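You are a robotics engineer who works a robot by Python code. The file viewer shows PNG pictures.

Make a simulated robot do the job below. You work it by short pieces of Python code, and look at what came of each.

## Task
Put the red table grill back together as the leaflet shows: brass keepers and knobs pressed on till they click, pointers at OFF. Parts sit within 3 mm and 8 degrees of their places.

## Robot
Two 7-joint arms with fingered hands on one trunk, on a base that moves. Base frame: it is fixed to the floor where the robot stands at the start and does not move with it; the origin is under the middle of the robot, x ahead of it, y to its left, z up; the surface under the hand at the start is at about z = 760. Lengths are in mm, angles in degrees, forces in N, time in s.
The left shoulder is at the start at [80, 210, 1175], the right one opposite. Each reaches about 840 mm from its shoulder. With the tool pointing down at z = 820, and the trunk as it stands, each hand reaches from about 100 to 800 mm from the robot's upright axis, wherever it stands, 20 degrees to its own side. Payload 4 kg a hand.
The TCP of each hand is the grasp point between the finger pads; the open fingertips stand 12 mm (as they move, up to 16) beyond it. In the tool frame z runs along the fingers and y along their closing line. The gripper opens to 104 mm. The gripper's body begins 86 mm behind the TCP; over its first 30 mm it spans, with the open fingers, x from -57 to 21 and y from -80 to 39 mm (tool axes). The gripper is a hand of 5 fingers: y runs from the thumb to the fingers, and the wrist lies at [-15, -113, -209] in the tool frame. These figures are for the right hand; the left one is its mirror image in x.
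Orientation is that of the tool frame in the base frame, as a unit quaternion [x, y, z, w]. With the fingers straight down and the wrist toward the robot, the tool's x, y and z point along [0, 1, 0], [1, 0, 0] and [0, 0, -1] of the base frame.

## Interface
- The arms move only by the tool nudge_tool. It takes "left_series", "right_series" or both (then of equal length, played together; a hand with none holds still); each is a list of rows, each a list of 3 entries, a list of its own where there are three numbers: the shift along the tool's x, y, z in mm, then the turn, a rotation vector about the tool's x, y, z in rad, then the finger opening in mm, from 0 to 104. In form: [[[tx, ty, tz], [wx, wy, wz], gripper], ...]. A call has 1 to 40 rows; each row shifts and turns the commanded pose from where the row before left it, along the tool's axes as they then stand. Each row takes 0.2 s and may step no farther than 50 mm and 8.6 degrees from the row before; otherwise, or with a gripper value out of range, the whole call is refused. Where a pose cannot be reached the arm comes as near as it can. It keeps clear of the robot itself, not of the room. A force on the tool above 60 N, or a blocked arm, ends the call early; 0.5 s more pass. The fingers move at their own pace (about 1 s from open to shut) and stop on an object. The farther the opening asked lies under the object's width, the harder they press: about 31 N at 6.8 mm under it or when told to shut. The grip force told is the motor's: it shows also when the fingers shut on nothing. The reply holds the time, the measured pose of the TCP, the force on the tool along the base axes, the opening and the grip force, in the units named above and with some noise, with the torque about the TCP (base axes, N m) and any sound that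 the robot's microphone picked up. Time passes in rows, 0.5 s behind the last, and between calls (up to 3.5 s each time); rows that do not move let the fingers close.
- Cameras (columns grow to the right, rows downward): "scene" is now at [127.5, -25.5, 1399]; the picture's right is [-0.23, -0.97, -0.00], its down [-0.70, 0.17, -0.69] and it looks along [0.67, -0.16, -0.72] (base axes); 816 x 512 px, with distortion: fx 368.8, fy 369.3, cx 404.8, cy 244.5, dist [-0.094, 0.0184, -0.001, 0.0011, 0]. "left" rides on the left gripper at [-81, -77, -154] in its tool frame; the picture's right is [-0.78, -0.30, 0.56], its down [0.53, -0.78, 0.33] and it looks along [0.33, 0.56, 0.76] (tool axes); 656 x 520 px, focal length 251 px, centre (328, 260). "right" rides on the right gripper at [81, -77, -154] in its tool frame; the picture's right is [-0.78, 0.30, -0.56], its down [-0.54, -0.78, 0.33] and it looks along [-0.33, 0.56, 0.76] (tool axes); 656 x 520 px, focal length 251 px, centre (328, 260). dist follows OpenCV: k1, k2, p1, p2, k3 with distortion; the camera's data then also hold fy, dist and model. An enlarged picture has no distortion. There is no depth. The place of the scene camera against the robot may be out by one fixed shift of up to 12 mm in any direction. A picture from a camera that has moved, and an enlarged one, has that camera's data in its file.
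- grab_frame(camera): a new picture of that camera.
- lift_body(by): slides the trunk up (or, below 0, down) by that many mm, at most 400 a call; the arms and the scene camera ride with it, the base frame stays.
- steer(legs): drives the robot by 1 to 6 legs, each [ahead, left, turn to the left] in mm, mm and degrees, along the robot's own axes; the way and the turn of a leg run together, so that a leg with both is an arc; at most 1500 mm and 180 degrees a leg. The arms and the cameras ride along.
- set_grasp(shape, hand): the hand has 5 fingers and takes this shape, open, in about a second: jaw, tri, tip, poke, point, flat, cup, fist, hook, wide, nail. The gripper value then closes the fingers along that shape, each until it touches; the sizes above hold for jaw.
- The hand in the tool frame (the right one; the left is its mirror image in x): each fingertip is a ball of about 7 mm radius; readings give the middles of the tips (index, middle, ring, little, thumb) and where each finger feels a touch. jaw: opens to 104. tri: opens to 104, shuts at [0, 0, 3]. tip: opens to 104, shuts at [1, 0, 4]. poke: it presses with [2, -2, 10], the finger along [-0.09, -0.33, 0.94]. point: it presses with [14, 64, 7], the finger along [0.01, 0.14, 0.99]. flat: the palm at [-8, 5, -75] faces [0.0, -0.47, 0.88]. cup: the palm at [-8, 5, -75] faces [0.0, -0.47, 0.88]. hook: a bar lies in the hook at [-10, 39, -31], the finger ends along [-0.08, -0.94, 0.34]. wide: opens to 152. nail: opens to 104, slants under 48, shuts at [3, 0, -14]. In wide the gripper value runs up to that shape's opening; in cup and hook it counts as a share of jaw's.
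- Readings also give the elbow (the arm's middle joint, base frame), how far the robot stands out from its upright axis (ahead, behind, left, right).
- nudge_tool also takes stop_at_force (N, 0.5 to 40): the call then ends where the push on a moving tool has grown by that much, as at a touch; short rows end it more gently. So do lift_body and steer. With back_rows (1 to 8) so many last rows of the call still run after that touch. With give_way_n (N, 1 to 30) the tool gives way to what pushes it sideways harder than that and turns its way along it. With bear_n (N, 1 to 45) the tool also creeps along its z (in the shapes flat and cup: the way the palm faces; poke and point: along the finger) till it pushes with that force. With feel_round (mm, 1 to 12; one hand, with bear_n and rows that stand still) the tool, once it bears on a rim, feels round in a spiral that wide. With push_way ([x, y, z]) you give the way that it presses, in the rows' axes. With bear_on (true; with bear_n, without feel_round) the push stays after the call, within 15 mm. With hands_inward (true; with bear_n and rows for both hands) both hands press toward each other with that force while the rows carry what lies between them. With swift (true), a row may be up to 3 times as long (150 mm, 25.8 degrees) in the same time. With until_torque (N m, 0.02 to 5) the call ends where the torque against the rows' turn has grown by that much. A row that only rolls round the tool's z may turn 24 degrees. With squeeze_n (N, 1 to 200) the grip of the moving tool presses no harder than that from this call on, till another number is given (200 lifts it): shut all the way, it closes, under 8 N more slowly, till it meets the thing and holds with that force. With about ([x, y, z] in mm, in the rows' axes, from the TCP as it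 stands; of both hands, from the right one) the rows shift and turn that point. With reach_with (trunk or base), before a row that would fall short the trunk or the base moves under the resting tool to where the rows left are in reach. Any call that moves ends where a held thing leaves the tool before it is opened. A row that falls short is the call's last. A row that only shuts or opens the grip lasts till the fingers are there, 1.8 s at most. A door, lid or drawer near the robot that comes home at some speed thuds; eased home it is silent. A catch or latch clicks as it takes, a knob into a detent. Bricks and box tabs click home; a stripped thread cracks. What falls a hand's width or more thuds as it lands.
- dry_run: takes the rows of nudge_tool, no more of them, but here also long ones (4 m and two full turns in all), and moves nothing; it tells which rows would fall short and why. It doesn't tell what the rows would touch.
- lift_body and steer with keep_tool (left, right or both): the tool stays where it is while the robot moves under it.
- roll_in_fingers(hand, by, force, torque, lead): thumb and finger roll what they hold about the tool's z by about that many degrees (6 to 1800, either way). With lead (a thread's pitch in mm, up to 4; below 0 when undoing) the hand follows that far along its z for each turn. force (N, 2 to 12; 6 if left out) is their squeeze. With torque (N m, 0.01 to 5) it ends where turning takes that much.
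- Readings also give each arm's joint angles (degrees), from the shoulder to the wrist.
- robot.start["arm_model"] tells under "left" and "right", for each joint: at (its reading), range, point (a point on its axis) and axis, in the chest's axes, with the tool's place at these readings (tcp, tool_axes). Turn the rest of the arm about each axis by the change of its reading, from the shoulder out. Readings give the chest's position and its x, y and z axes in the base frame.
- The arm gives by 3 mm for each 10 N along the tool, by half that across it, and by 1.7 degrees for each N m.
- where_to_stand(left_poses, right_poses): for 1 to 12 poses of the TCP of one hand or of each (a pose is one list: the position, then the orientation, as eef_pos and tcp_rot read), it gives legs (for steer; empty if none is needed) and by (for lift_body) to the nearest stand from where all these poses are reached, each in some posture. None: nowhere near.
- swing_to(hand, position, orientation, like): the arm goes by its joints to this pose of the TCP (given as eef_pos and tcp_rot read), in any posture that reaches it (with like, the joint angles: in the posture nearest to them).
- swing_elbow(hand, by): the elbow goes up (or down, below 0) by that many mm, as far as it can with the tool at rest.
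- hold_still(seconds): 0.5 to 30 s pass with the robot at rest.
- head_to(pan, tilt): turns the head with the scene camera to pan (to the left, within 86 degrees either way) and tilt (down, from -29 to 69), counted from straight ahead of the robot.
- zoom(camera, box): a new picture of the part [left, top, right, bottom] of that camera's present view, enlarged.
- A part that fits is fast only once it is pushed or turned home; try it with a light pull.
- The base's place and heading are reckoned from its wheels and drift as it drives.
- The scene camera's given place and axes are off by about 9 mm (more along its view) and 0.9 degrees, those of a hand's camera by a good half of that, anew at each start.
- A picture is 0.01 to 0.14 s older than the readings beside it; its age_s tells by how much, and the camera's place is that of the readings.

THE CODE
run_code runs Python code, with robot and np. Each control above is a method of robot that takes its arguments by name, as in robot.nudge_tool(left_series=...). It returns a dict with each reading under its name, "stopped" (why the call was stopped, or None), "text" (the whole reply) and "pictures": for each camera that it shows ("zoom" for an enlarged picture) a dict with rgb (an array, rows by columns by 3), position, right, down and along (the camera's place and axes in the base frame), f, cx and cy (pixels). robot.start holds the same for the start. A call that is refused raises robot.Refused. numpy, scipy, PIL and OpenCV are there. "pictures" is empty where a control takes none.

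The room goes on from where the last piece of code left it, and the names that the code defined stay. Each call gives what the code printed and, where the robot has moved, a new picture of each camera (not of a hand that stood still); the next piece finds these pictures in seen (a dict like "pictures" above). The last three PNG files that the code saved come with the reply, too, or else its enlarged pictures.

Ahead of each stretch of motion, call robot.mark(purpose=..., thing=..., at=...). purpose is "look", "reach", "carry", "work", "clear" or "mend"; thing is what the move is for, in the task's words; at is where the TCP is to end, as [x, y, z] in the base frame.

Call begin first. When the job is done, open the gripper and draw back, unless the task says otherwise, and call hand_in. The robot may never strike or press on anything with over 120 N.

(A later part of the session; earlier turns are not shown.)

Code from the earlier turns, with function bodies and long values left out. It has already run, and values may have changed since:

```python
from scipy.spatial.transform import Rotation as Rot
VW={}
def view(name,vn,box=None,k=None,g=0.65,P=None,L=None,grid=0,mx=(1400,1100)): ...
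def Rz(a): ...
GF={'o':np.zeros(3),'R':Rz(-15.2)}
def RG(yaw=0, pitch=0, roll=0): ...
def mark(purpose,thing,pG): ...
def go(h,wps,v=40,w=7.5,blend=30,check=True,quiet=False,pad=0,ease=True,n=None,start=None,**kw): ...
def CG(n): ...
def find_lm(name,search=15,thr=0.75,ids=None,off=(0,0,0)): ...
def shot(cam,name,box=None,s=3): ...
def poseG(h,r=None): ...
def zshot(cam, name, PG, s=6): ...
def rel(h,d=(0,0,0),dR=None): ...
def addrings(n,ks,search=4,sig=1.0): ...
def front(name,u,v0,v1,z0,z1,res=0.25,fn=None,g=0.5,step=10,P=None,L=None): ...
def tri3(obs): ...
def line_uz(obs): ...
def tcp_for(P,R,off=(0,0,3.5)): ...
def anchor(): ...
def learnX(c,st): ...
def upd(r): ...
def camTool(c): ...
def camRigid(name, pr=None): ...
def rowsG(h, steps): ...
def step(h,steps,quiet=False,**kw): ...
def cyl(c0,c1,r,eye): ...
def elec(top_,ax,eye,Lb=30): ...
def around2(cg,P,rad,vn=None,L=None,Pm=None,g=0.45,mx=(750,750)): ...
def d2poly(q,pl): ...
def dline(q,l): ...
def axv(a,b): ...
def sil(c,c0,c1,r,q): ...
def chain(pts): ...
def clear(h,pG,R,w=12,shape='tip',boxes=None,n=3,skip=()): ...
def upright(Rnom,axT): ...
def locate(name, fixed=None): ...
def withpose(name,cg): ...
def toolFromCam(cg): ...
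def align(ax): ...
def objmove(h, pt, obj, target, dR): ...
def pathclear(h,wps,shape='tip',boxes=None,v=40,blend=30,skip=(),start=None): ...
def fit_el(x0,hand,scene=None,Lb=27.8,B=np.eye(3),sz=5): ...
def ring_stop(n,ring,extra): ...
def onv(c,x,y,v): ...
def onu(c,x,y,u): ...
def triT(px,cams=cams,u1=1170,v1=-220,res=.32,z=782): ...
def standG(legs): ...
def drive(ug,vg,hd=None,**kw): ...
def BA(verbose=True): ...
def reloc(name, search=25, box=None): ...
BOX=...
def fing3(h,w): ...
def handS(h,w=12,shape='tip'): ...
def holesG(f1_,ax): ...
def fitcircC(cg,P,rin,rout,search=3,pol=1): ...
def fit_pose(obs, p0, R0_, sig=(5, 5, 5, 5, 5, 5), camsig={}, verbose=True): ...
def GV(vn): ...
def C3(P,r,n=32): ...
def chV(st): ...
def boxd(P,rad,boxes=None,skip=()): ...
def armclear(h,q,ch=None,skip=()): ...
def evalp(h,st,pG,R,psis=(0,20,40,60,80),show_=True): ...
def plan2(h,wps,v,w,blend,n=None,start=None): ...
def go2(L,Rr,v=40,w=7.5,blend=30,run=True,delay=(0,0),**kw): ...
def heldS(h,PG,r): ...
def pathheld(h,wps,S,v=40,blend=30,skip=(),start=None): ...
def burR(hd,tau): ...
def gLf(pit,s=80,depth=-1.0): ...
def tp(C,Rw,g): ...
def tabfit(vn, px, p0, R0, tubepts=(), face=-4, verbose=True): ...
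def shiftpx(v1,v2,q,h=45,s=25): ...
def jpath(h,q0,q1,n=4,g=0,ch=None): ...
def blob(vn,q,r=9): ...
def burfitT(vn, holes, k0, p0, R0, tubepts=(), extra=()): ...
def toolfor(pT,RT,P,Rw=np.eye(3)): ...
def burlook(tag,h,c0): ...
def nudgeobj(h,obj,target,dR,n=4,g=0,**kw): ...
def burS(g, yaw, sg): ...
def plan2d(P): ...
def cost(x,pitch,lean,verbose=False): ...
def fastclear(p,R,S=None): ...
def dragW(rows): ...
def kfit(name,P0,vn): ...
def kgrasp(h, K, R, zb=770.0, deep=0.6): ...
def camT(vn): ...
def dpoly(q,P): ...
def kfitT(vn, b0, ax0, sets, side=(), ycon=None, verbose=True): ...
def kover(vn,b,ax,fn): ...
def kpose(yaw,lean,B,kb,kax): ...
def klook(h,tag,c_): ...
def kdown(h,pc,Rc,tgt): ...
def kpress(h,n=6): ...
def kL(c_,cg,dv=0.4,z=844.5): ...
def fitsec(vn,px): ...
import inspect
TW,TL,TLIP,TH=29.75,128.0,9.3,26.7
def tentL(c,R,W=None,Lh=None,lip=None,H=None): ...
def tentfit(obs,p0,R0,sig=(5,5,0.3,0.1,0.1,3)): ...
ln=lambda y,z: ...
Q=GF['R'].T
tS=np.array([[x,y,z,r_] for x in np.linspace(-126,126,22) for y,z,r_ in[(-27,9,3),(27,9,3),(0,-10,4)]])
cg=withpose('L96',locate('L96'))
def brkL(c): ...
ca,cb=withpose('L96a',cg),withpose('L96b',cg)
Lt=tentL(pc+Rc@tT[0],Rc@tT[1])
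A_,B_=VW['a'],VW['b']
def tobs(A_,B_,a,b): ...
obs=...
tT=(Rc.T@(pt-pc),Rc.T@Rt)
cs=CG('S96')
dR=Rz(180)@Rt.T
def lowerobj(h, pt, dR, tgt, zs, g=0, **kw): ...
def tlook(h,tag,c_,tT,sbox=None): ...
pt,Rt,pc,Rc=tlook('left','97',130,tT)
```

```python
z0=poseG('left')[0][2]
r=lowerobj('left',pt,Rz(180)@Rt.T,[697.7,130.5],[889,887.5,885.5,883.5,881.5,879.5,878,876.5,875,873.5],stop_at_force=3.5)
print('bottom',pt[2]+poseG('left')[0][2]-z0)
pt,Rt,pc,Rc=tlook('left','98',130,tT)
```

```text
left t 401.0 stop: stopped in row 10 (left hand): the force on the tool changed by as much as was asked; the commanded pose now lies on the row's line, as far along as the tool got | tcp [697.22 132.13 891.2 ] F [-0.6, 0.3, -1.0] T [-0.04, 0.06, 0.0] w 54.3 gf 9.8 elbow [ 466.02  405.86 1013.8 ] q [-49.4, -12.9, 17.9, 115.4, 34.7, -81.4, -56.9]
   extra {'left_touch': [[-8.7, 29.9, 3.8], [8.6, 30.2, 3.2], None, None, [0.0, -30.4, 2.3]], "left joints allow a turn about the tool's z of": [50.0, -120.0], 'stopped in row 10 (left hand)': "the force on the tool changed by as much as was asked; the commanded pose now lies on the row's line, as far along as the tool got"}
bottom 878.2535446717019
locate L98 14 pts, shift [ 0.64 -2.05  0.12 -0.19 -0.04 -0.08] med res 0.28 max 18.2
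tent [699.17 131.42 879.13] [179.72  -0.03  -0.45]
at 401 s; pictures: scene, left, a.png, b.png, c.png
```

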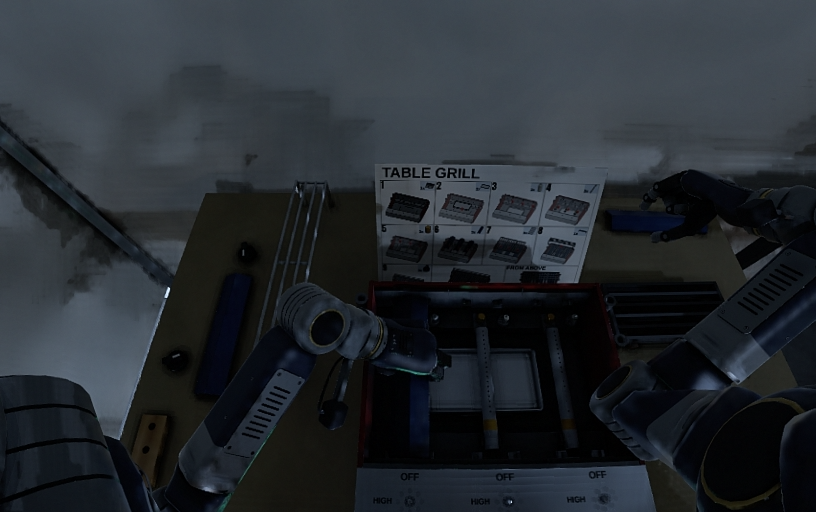

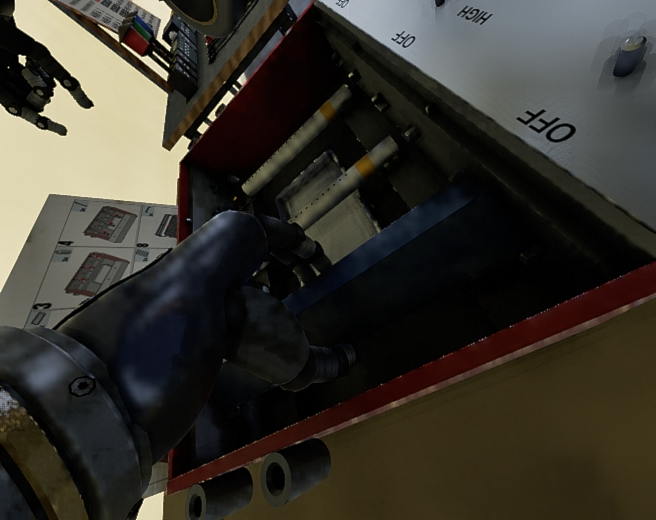

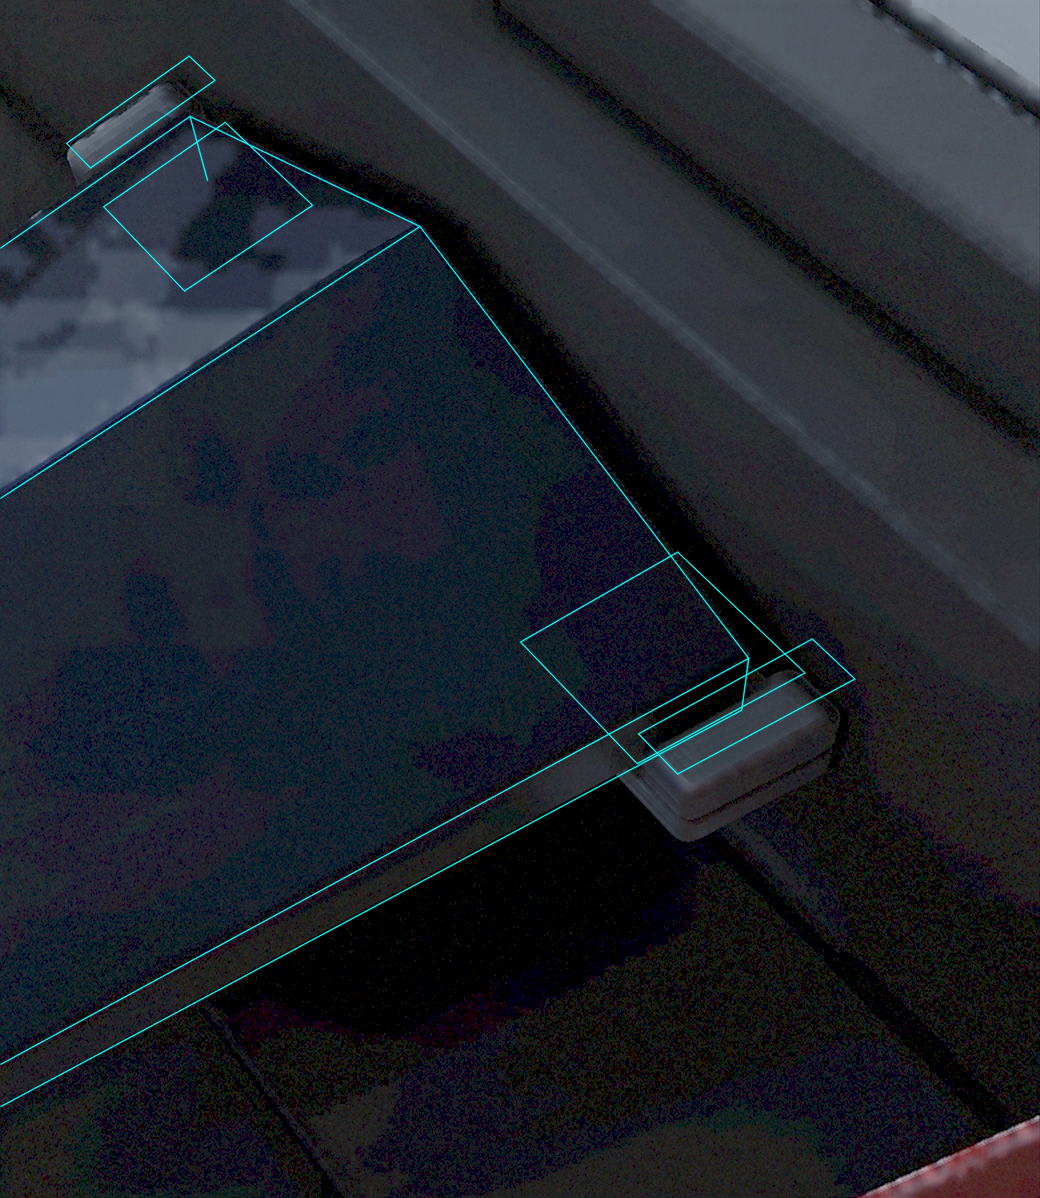

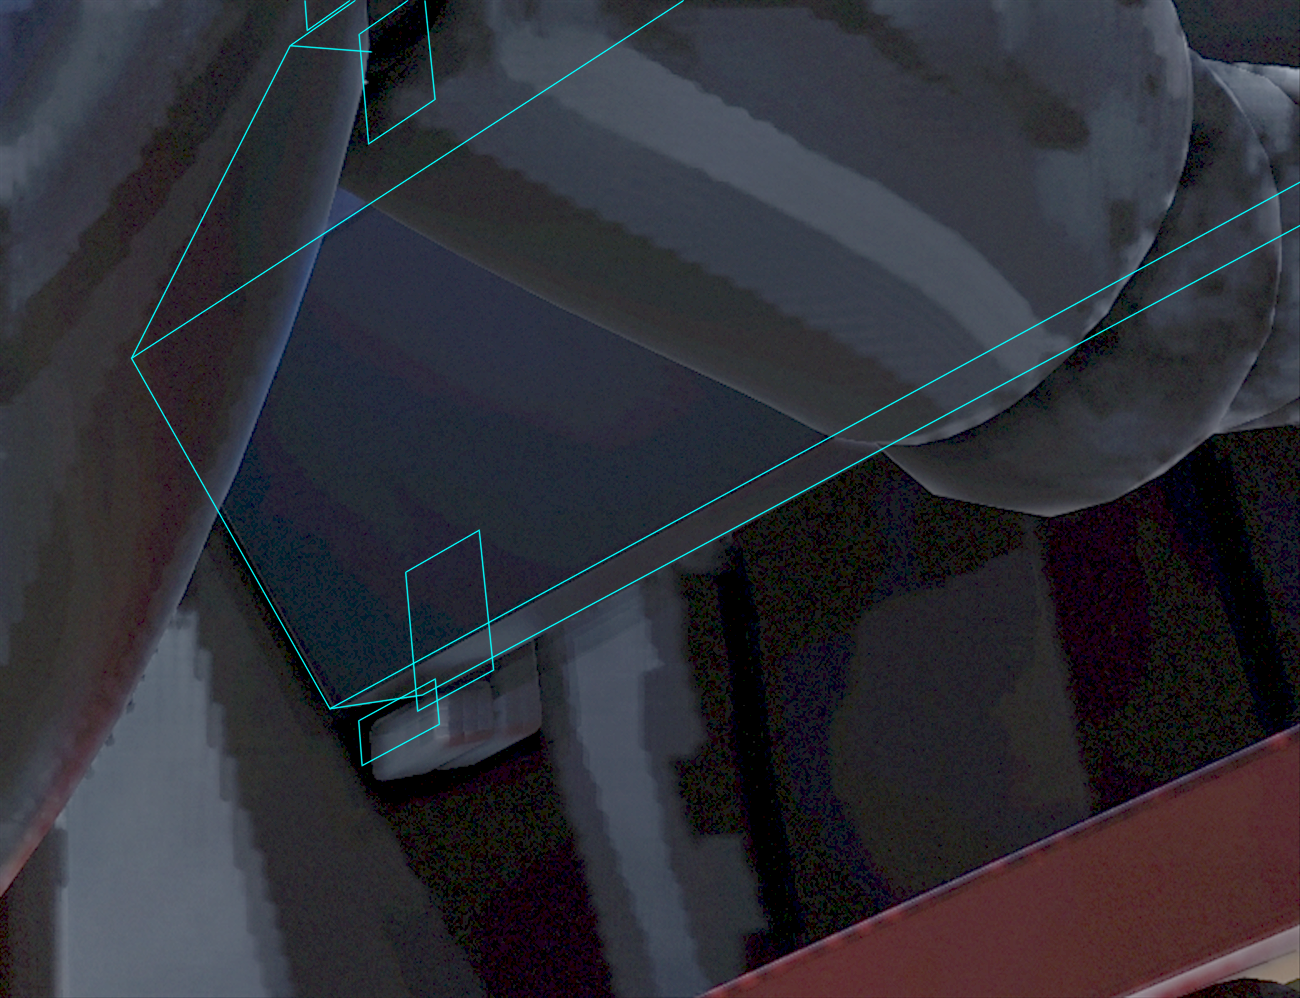

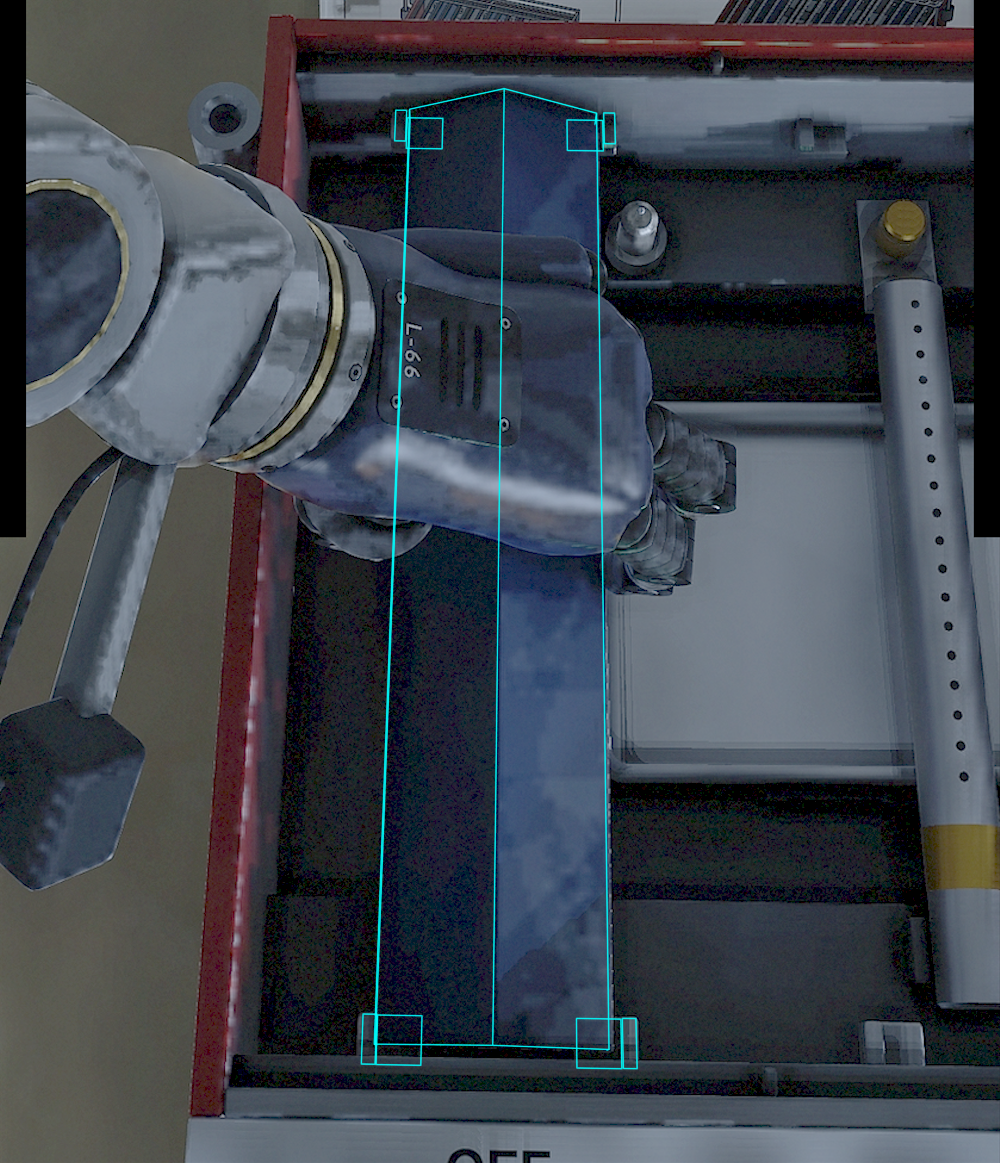

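```python
mark('clear','heat tent',[698,129,915])
r=step('left',[((-0.8,-0.6,-1.2),None,0),((0,0,0),None,68),((0,0,0),None,68),((0,-0.5,5),None,68),((0,-1,10),None,68),((0,-1,12),None,68)])
BOX['tent130']=([569,100,877],[827,160,905])
wps=[([700,135,960],RG(-90,1,0),72),([745,330,965],RG(-90,1,0),78),([792,500,900],RG(-90,1,0),80),([794.5,518,815],RG(-90,1,0),78),([794.5,518,792],RG(-90,1,0),76)]
print(pathclear('left',wps,'tri',blend=35,skip=('tent130',)))
mark('reach','heat tent',[794.5,518,772])
r=go('left',wps,v=36,blend=35,pad=1)
print(r['left_fingertips'])
shot('left','L99',[180,140,640,520],3);cg=camRigid('L99');tB=(np.array([794.5,518,760]),Rz(180-0.13));view(cg,'a',g=0.45,L=tentL(*tB),mx=(1380,1140));
```

```text
left t 403.1 stop: None | tcp [697.3  129.26 916.2 ] F [-0.7, 0.1, -0.6] T [-0.02, -0.02, 0.01] w 68.9 gf 0.0 elbow [ 472.95  393.56 1009.2 ] q [-49.3, -10.5, 17.9, 118.9, 33.7, -86.3, -54.0]
   extra {"left joints allow a turn about the tool's z of": [40.0, -120.0]}
((11.5, 'wallL', [0.0, -45.0, -12.0]), [698.0, 130.0, 921.0])
left t 408.4 stop: None | tcp [794.19 518.63 790.8 ] F [0.2, 0.5, 0.2] T [0.01, -0.03, -0.02] w 77.3 gf 0.2 elbow [ 530.84  548.55 1082.9 ] q [-96.8, -43.9, 95.3, 57.8, 82.6, -86.6, -117.2]
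   extra {"left joints allow a turn about the tool's z of": [20.0, -310.0]}
[[-8.9, 45.0, 3.7], [9.5, 44.8, 3.9], [24.8, -7.8, -55.8], [36.9, -7.4, -61.4], [0.0, -46.1, 2.6]]
at 408 s; pictures: scene, left, a.png
```

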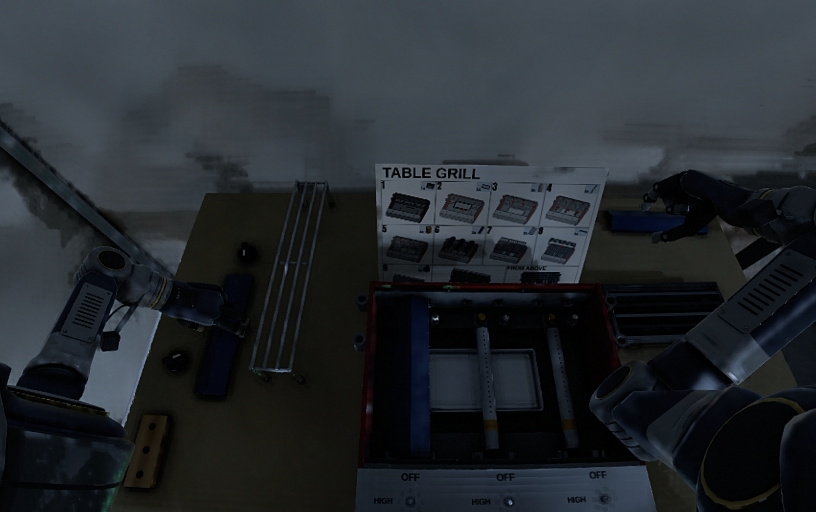

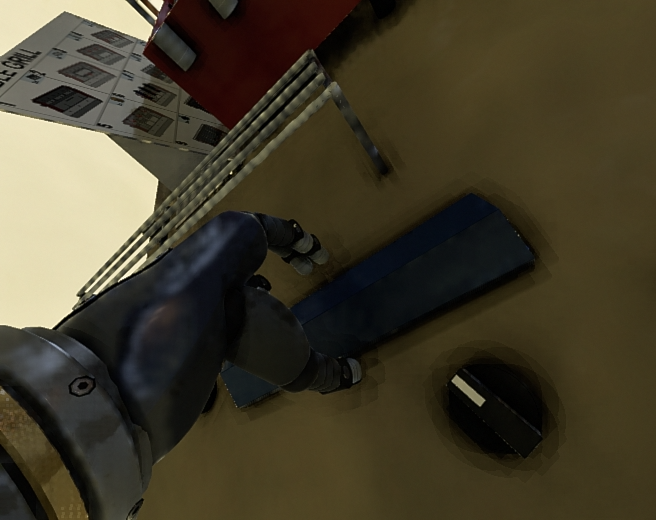

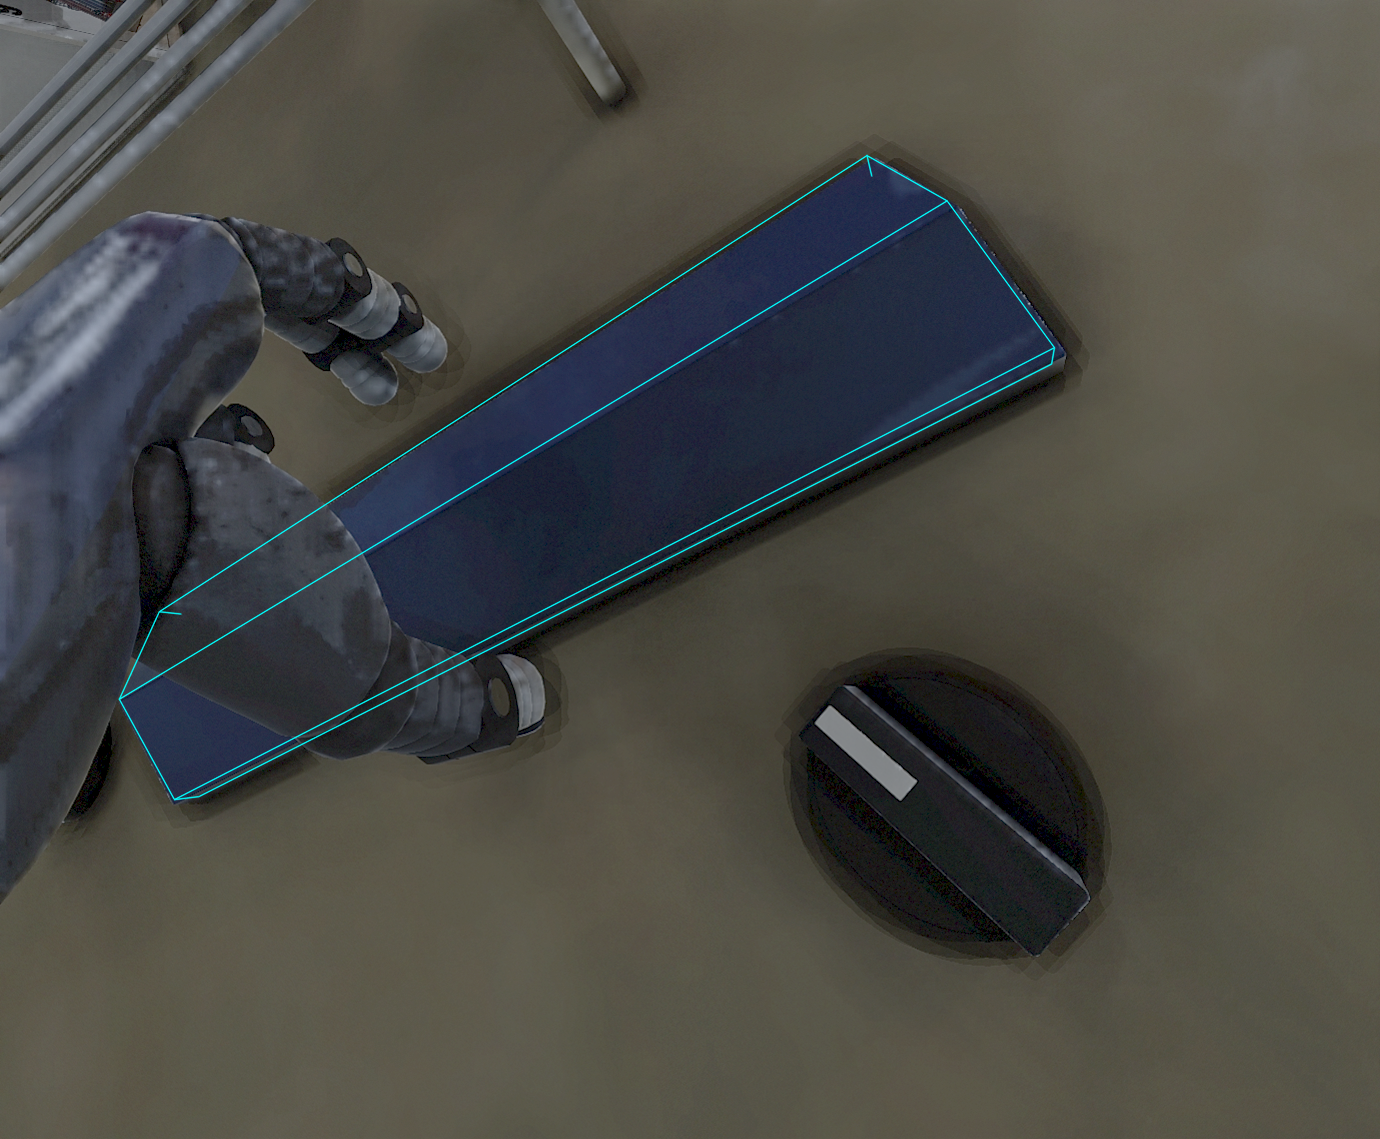

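```python
shot('left','L99k',[430,340,570,480],6);shot('left','L99r',[60,30,420,320],4)
A_=VW['a']
obs=[(A_,[TL,TW,TLIP],(874,158),.4,0),(A_,[TL,0,TH],(957,204),.4,0),(A_,[TL,-TW,TLIP],(1066,354),.4,0),(A_,[TL,-TW,0],(1063,369),.5,0),(A_,[-TL,-TW,TLIP],(174,802),.4,0),(A_,ln(0,TH),(366,557),.4,0),(A_,ln(TW,TLIP),(328,503),.4,0),(A_,ln(-TW,0),(505,652),.5,0)]
pB,RB=tentfit(obs,*tB,sig=(5,5,1.5,0.2,0.2,3))
view(withpose('L99k',cg),'b',g=0.35,mx=(1100,1100));view(withpose('L99r',cg),'c',g=0.5,mx=(1400,1140));view(cg,'a',g=0.45,L=tentL(pB,RB),mx=(1380,1140));print(poseG('left'))
```

```text
pose [793.87 519.64 760.52] ypr [179.61  -0.02   0.02] sd [0.23 0.25 0.43 0.2  0.18 0.12] camshift [] maxres 2.2
(array([794.19, 518.63, 790.8 ]), array([[ 1.  , -0.  , -0.  ],
       [-0.  , -1.  , -0.02],
       [-0.  ,  0.02, -1.  ]]))
at 408 s; pictures: b.png, c.png, a.png
```

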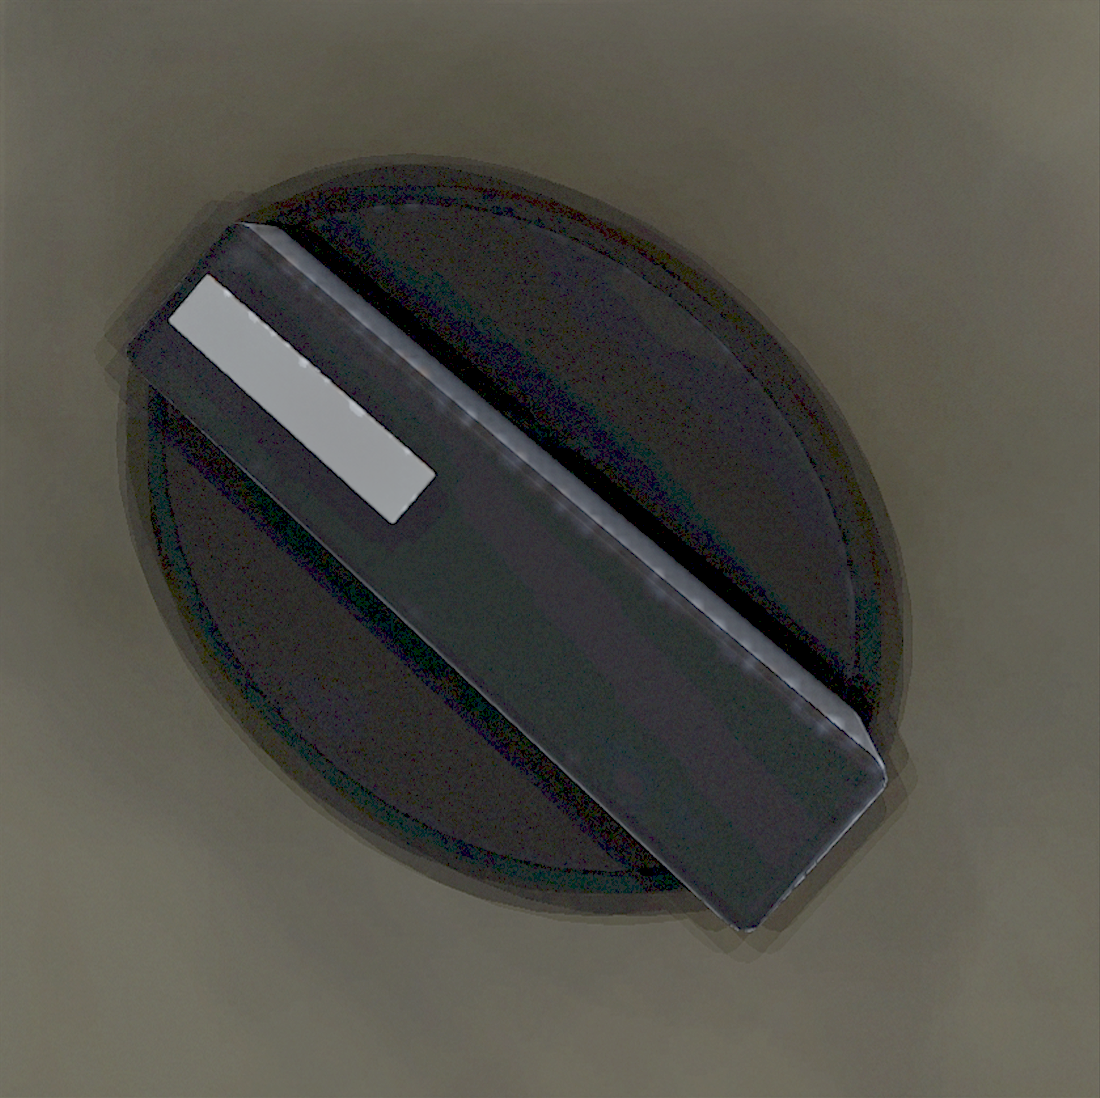

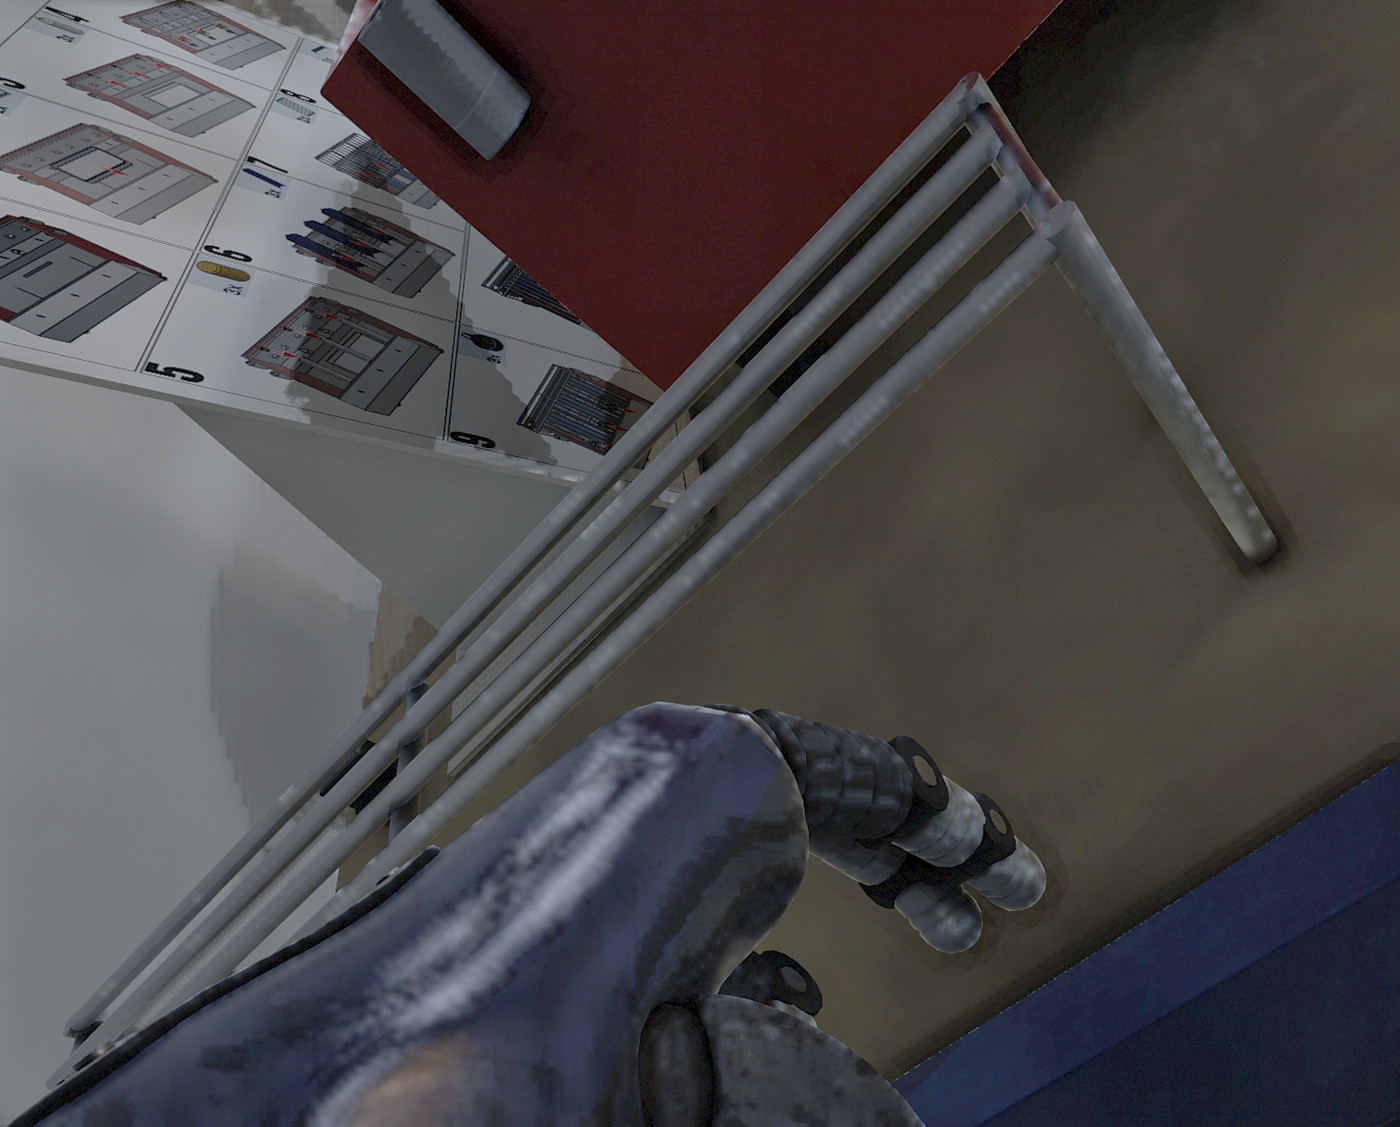

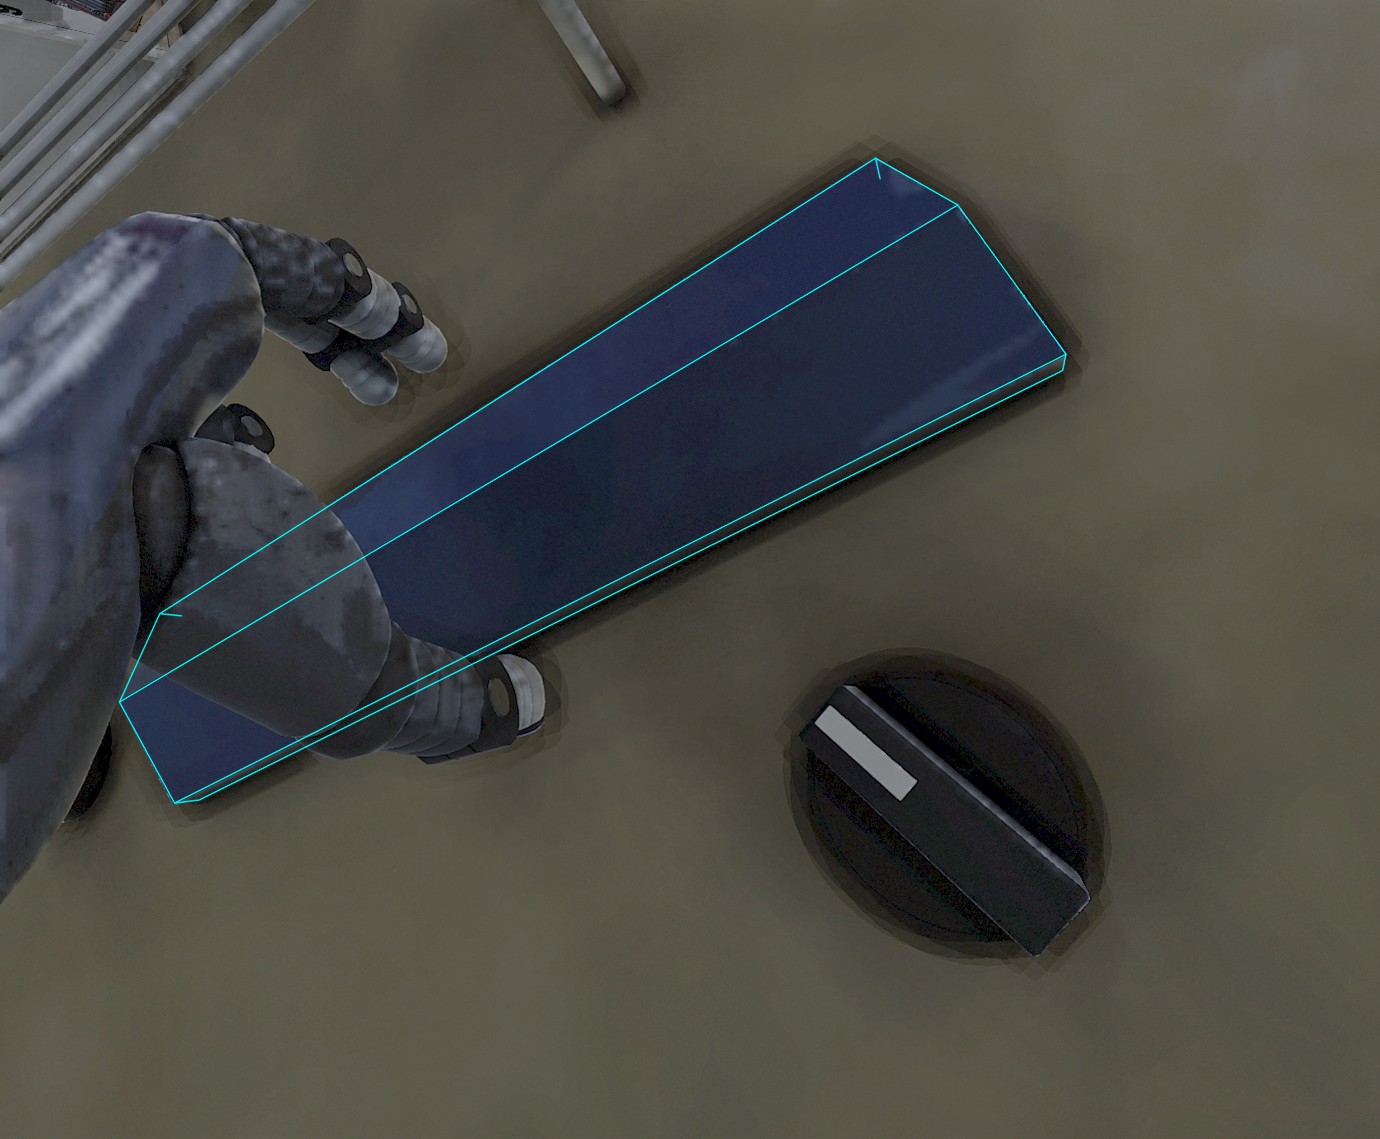

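```python
VW['kn1']=dict(VW['b']);VW['rk99']=dict(VW['c'])
def tgrasp(h,pt,Rt,dyaw,tag):
    p,R=poseG(h);d=np.array([pt[0]-p[0],pt[1]-p[1],0]);dz=p[2]-pt[2]-16
    r=step(h,[(d*.6+[0,0,-dz*.4],Rz(dyaw),75),(d*.4+[0,0,-dz*.35],None,74),((0,0,-dz*.25),None,74)]+[((0,0,-1.5),None,74)]*7,stop_at_force=3)
    assert r['stopped'];print('touch z',poseG(h)[0][2]-pt[2])
    assert poseG(h)[0][2]-pt[2]<14.5
    r=step(h,[((0,0,-1.2),None,68),((0,0,-1.0),None,0),((0,0,0),None,0),((0,0,0),None,0),((0,0,0),None,0)],squeeze_n=10)
    return r
r=tgrasp('left',pB,RB,-0.35,'100')
mark('carry','heat tent',[698,0,889])
r=step('left',[((0,0,2),None,0),((0,0,3),None,0),((0,0,5),None,0),((0,0,5),None,0),((0,0,0),None,0)])
shot('left','L100',[200,160,640,520],3);cg=camRigid('L100');p,R=poseG('left');view(cg,'a',g=0.45,L=tentL(p+R@tT[0],R@tT[1]),mx=(1320,1140));
```

```text
left t 410.7 stop: stopped in row 9 (left hand): the force on the tool changed by as much as was asked; the commanded pose now lies on the row's line, as far along as the tool got | tcp [792.97 517.3  772.6 ] F [-0.3, -0.7, 2.0] T [0.05, -0.02, -0.01] w 74.5 gf 0.0 elbow [ 539.16  548.23 1080.5 ] q [-98.5, -43.1, 95.3, 53.9, 82.6, -84.7, -119.8]
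   extra {'left_touch': [None, None, None, None, [-4.6, -50.3, 11.0]], "left joints allow a turn about the tool's z of": [10.0, -310.0], 'stopped in row 9 (left hand)': "the force on the tool changed by as much as was asked; the commanded pose now lies on the row's line, as far along as the tool got"}
touch z 12.084894034490162
left t 412.2 stop: None | tcp [793.61 519.31 771.7 ] F [-1.0, 1.1, 3.8] T [0.19, -0.04, 0.01] w 55.2 gf 10.2 elbow [ 539.16  548.23 1080.5 ] q [-98.5, -43.2, 95.3, 53.9, 82.5, -84.5, -119.8]
   extra {'left_mean force': [0.3, 0.98, 4.07], 'left_touch': [[-9.2, 29.9, 3.9], [7.6, 29.4, 3.0], None, None, [-2.1, -34.0, 5.8]], 'right_mean force': [0.26, -0.25, -0.15], "left joints allow a turn about the tool's z of": [10.0, -310.0]}
left t 413.5 stop: None | tcp [795.67 518.89 785.  ] F [-0.9, 0.3, -1.6] T [0.03, 0.01, 0.0] w 54.9 gf 9.9 elbow [ 534.08  551.72 1083.5 ] q [-97.2, -43.8, 95.2, 56.7, 82.7, -86.1, -118.0]
   extra {'left_touch': [[-9.3, 30.3, 4.1], [7.3, 29.6, 3.1], None, None, [-0.3, -29.8, 3.5]], "left joints allow a turn about the tool's z of": [20.0, -310.0]}
at 413 s; pictures: scene, left, a.png
```

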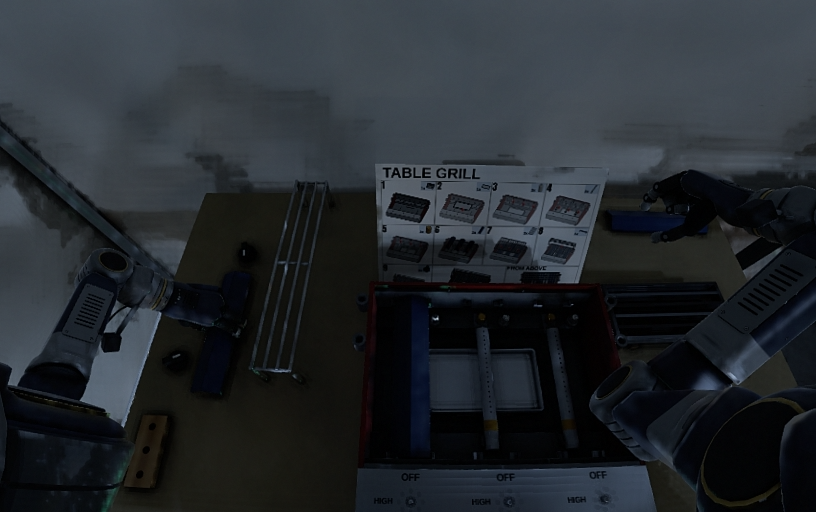

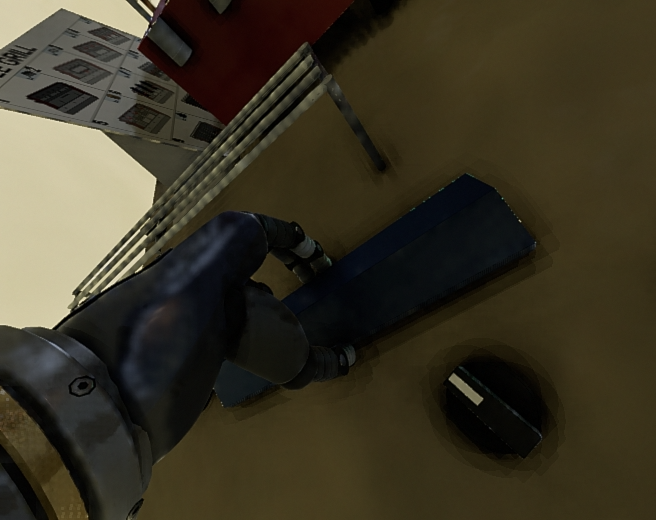

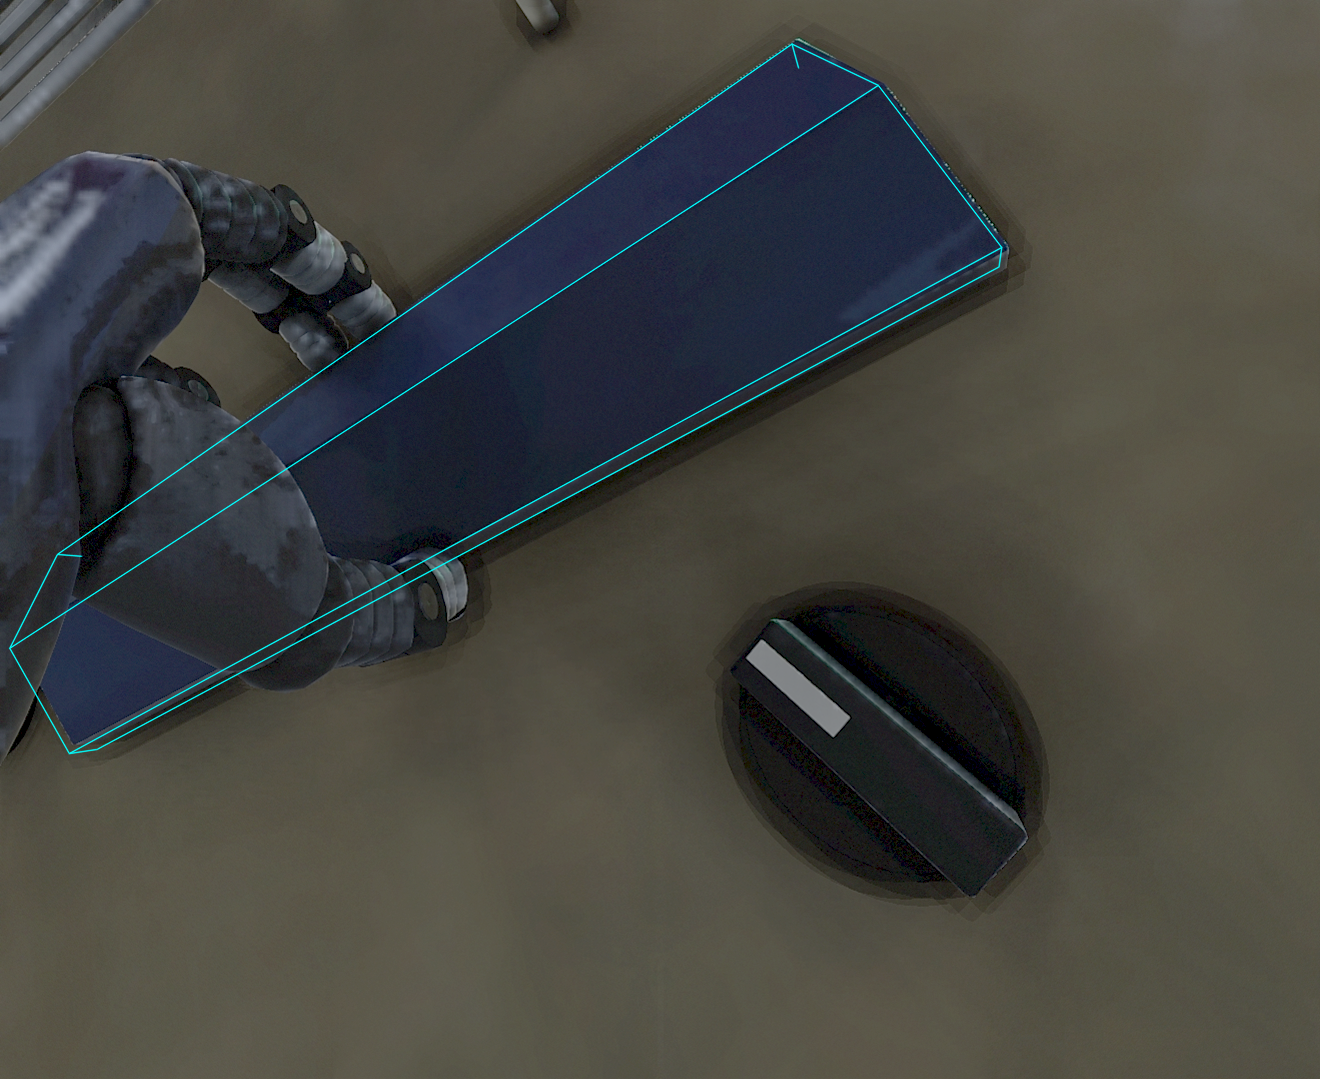

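```python
wps=[([790,512,895],RG(-90,1,0),0),([745,330,968],RG(-90,1,0),0),([702,90,968],RG(-90,1,-1.2),0),([697.5,0,952],RG(-90.3,1,-1.2),0)]
print(RG(-90,1,-1.2).T@GF['R']@Rc, (Q@RG(-90,1,-1.2)@tT[1]).round(3))
print(pathheld('left',wps,tS,blend=45),pathclear('left',wps,'tri',blend=45))
rows=plan2('left',wps,28,6,45);print(len(rows));print(robot.dry_run(left_series=rows)['text'])
```

```text
[[ 1.   -0.01  0.04]
 [ 0.01  1.   -0.01]
 [-0.04  0.01  1.  ]] [[-1.    0.01  0.04]
 [-0.01 -1.    0.01]
 [ 0.04  0.01  1.  ]]
((14.5, 'back2'), [698.0, -0.0, 952.0]) ((18.3, 'table', [0.0, -11.0, 3.0]), [795.0, 519.0, 790.0])
26
every row is in reach
left fingertips at the last pose, as now bent (base frame): [[648.0, -302.0, 947.0], [664.0, -306.0, 948.0], [692.0, -271.0, 1016.0], [704.0, -274.0, 1019.0], [674.0, -236.0, 947.0]]
at 413 s; pictures: scene
```

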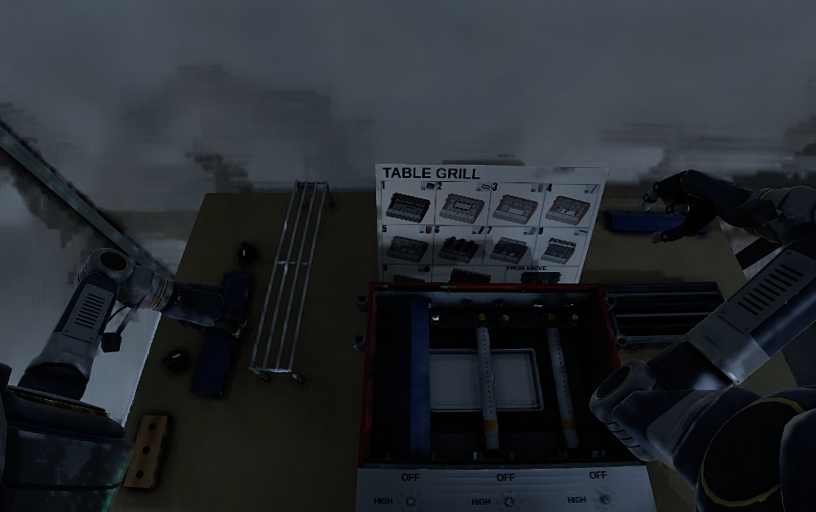

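```python
wps=[([790,512,895],RG(-90,1,0),0),([745,330,968],RG(-90,1,0),0),([702,90,968],RG(-90,1,1.2),0),([697.5,0,952],RG(-90.3,1,1.2),0)]
r=go('left',wps,v=28,w=6,blend=45,pad=1)
def tlook0(h,tag):
    n=h[0].upper()+tag;shot(h,n,None,3);find_lm(n,search=12);cg=withpose(n,locate(n));pc,Rc=toolFromCam(cg)
    bx=([440,160,570,310],[190,340,320,440]) if h=='left' else ([86,160,216,310],[336,340,466,440])
    shot(h,n+'a',bx[0],6);shot(h,n+'b',bx[1],6)
    view(withpose(n+'a',cg),'a',g=0.4,mx=(1040,1200));view(withpose(n+'b',cg),'b',g=0.4,mx=(1300,1000));return cg,pc,Rc
cg,pc,Rc=tlook0('left','101');print(pc)
```

```text
left t 419.9 stop: None | tcp [692.39  -0.35 949.8 ] F [0.4, -0.5, -1.7] T [0.03, 0.02, 0.01] w 55.2 gf 9.8 elbow [ 511.58  295.45 1004.7 ] q [-90.2, 12.5, 43.0, 108.1, 16.3, -88.5, -41.4]
   extra {'left_touch': [[-8.0, 31.0, 4.1], [7.9, 29.5, 3.1], None, None, [-1.1, -30.1, 3.0]], "left joints allow a turn about the tool's z of": [50.0, -110.0]}
locate L101 7 pts, shift [-0.35 -0.74 -0.8   0.13 -0.62 -0.04] med res 0.39 max 32.4
[693.36  -2.03 950.25]
at 420 s; pictures: scene, left, a.png, b.png
```

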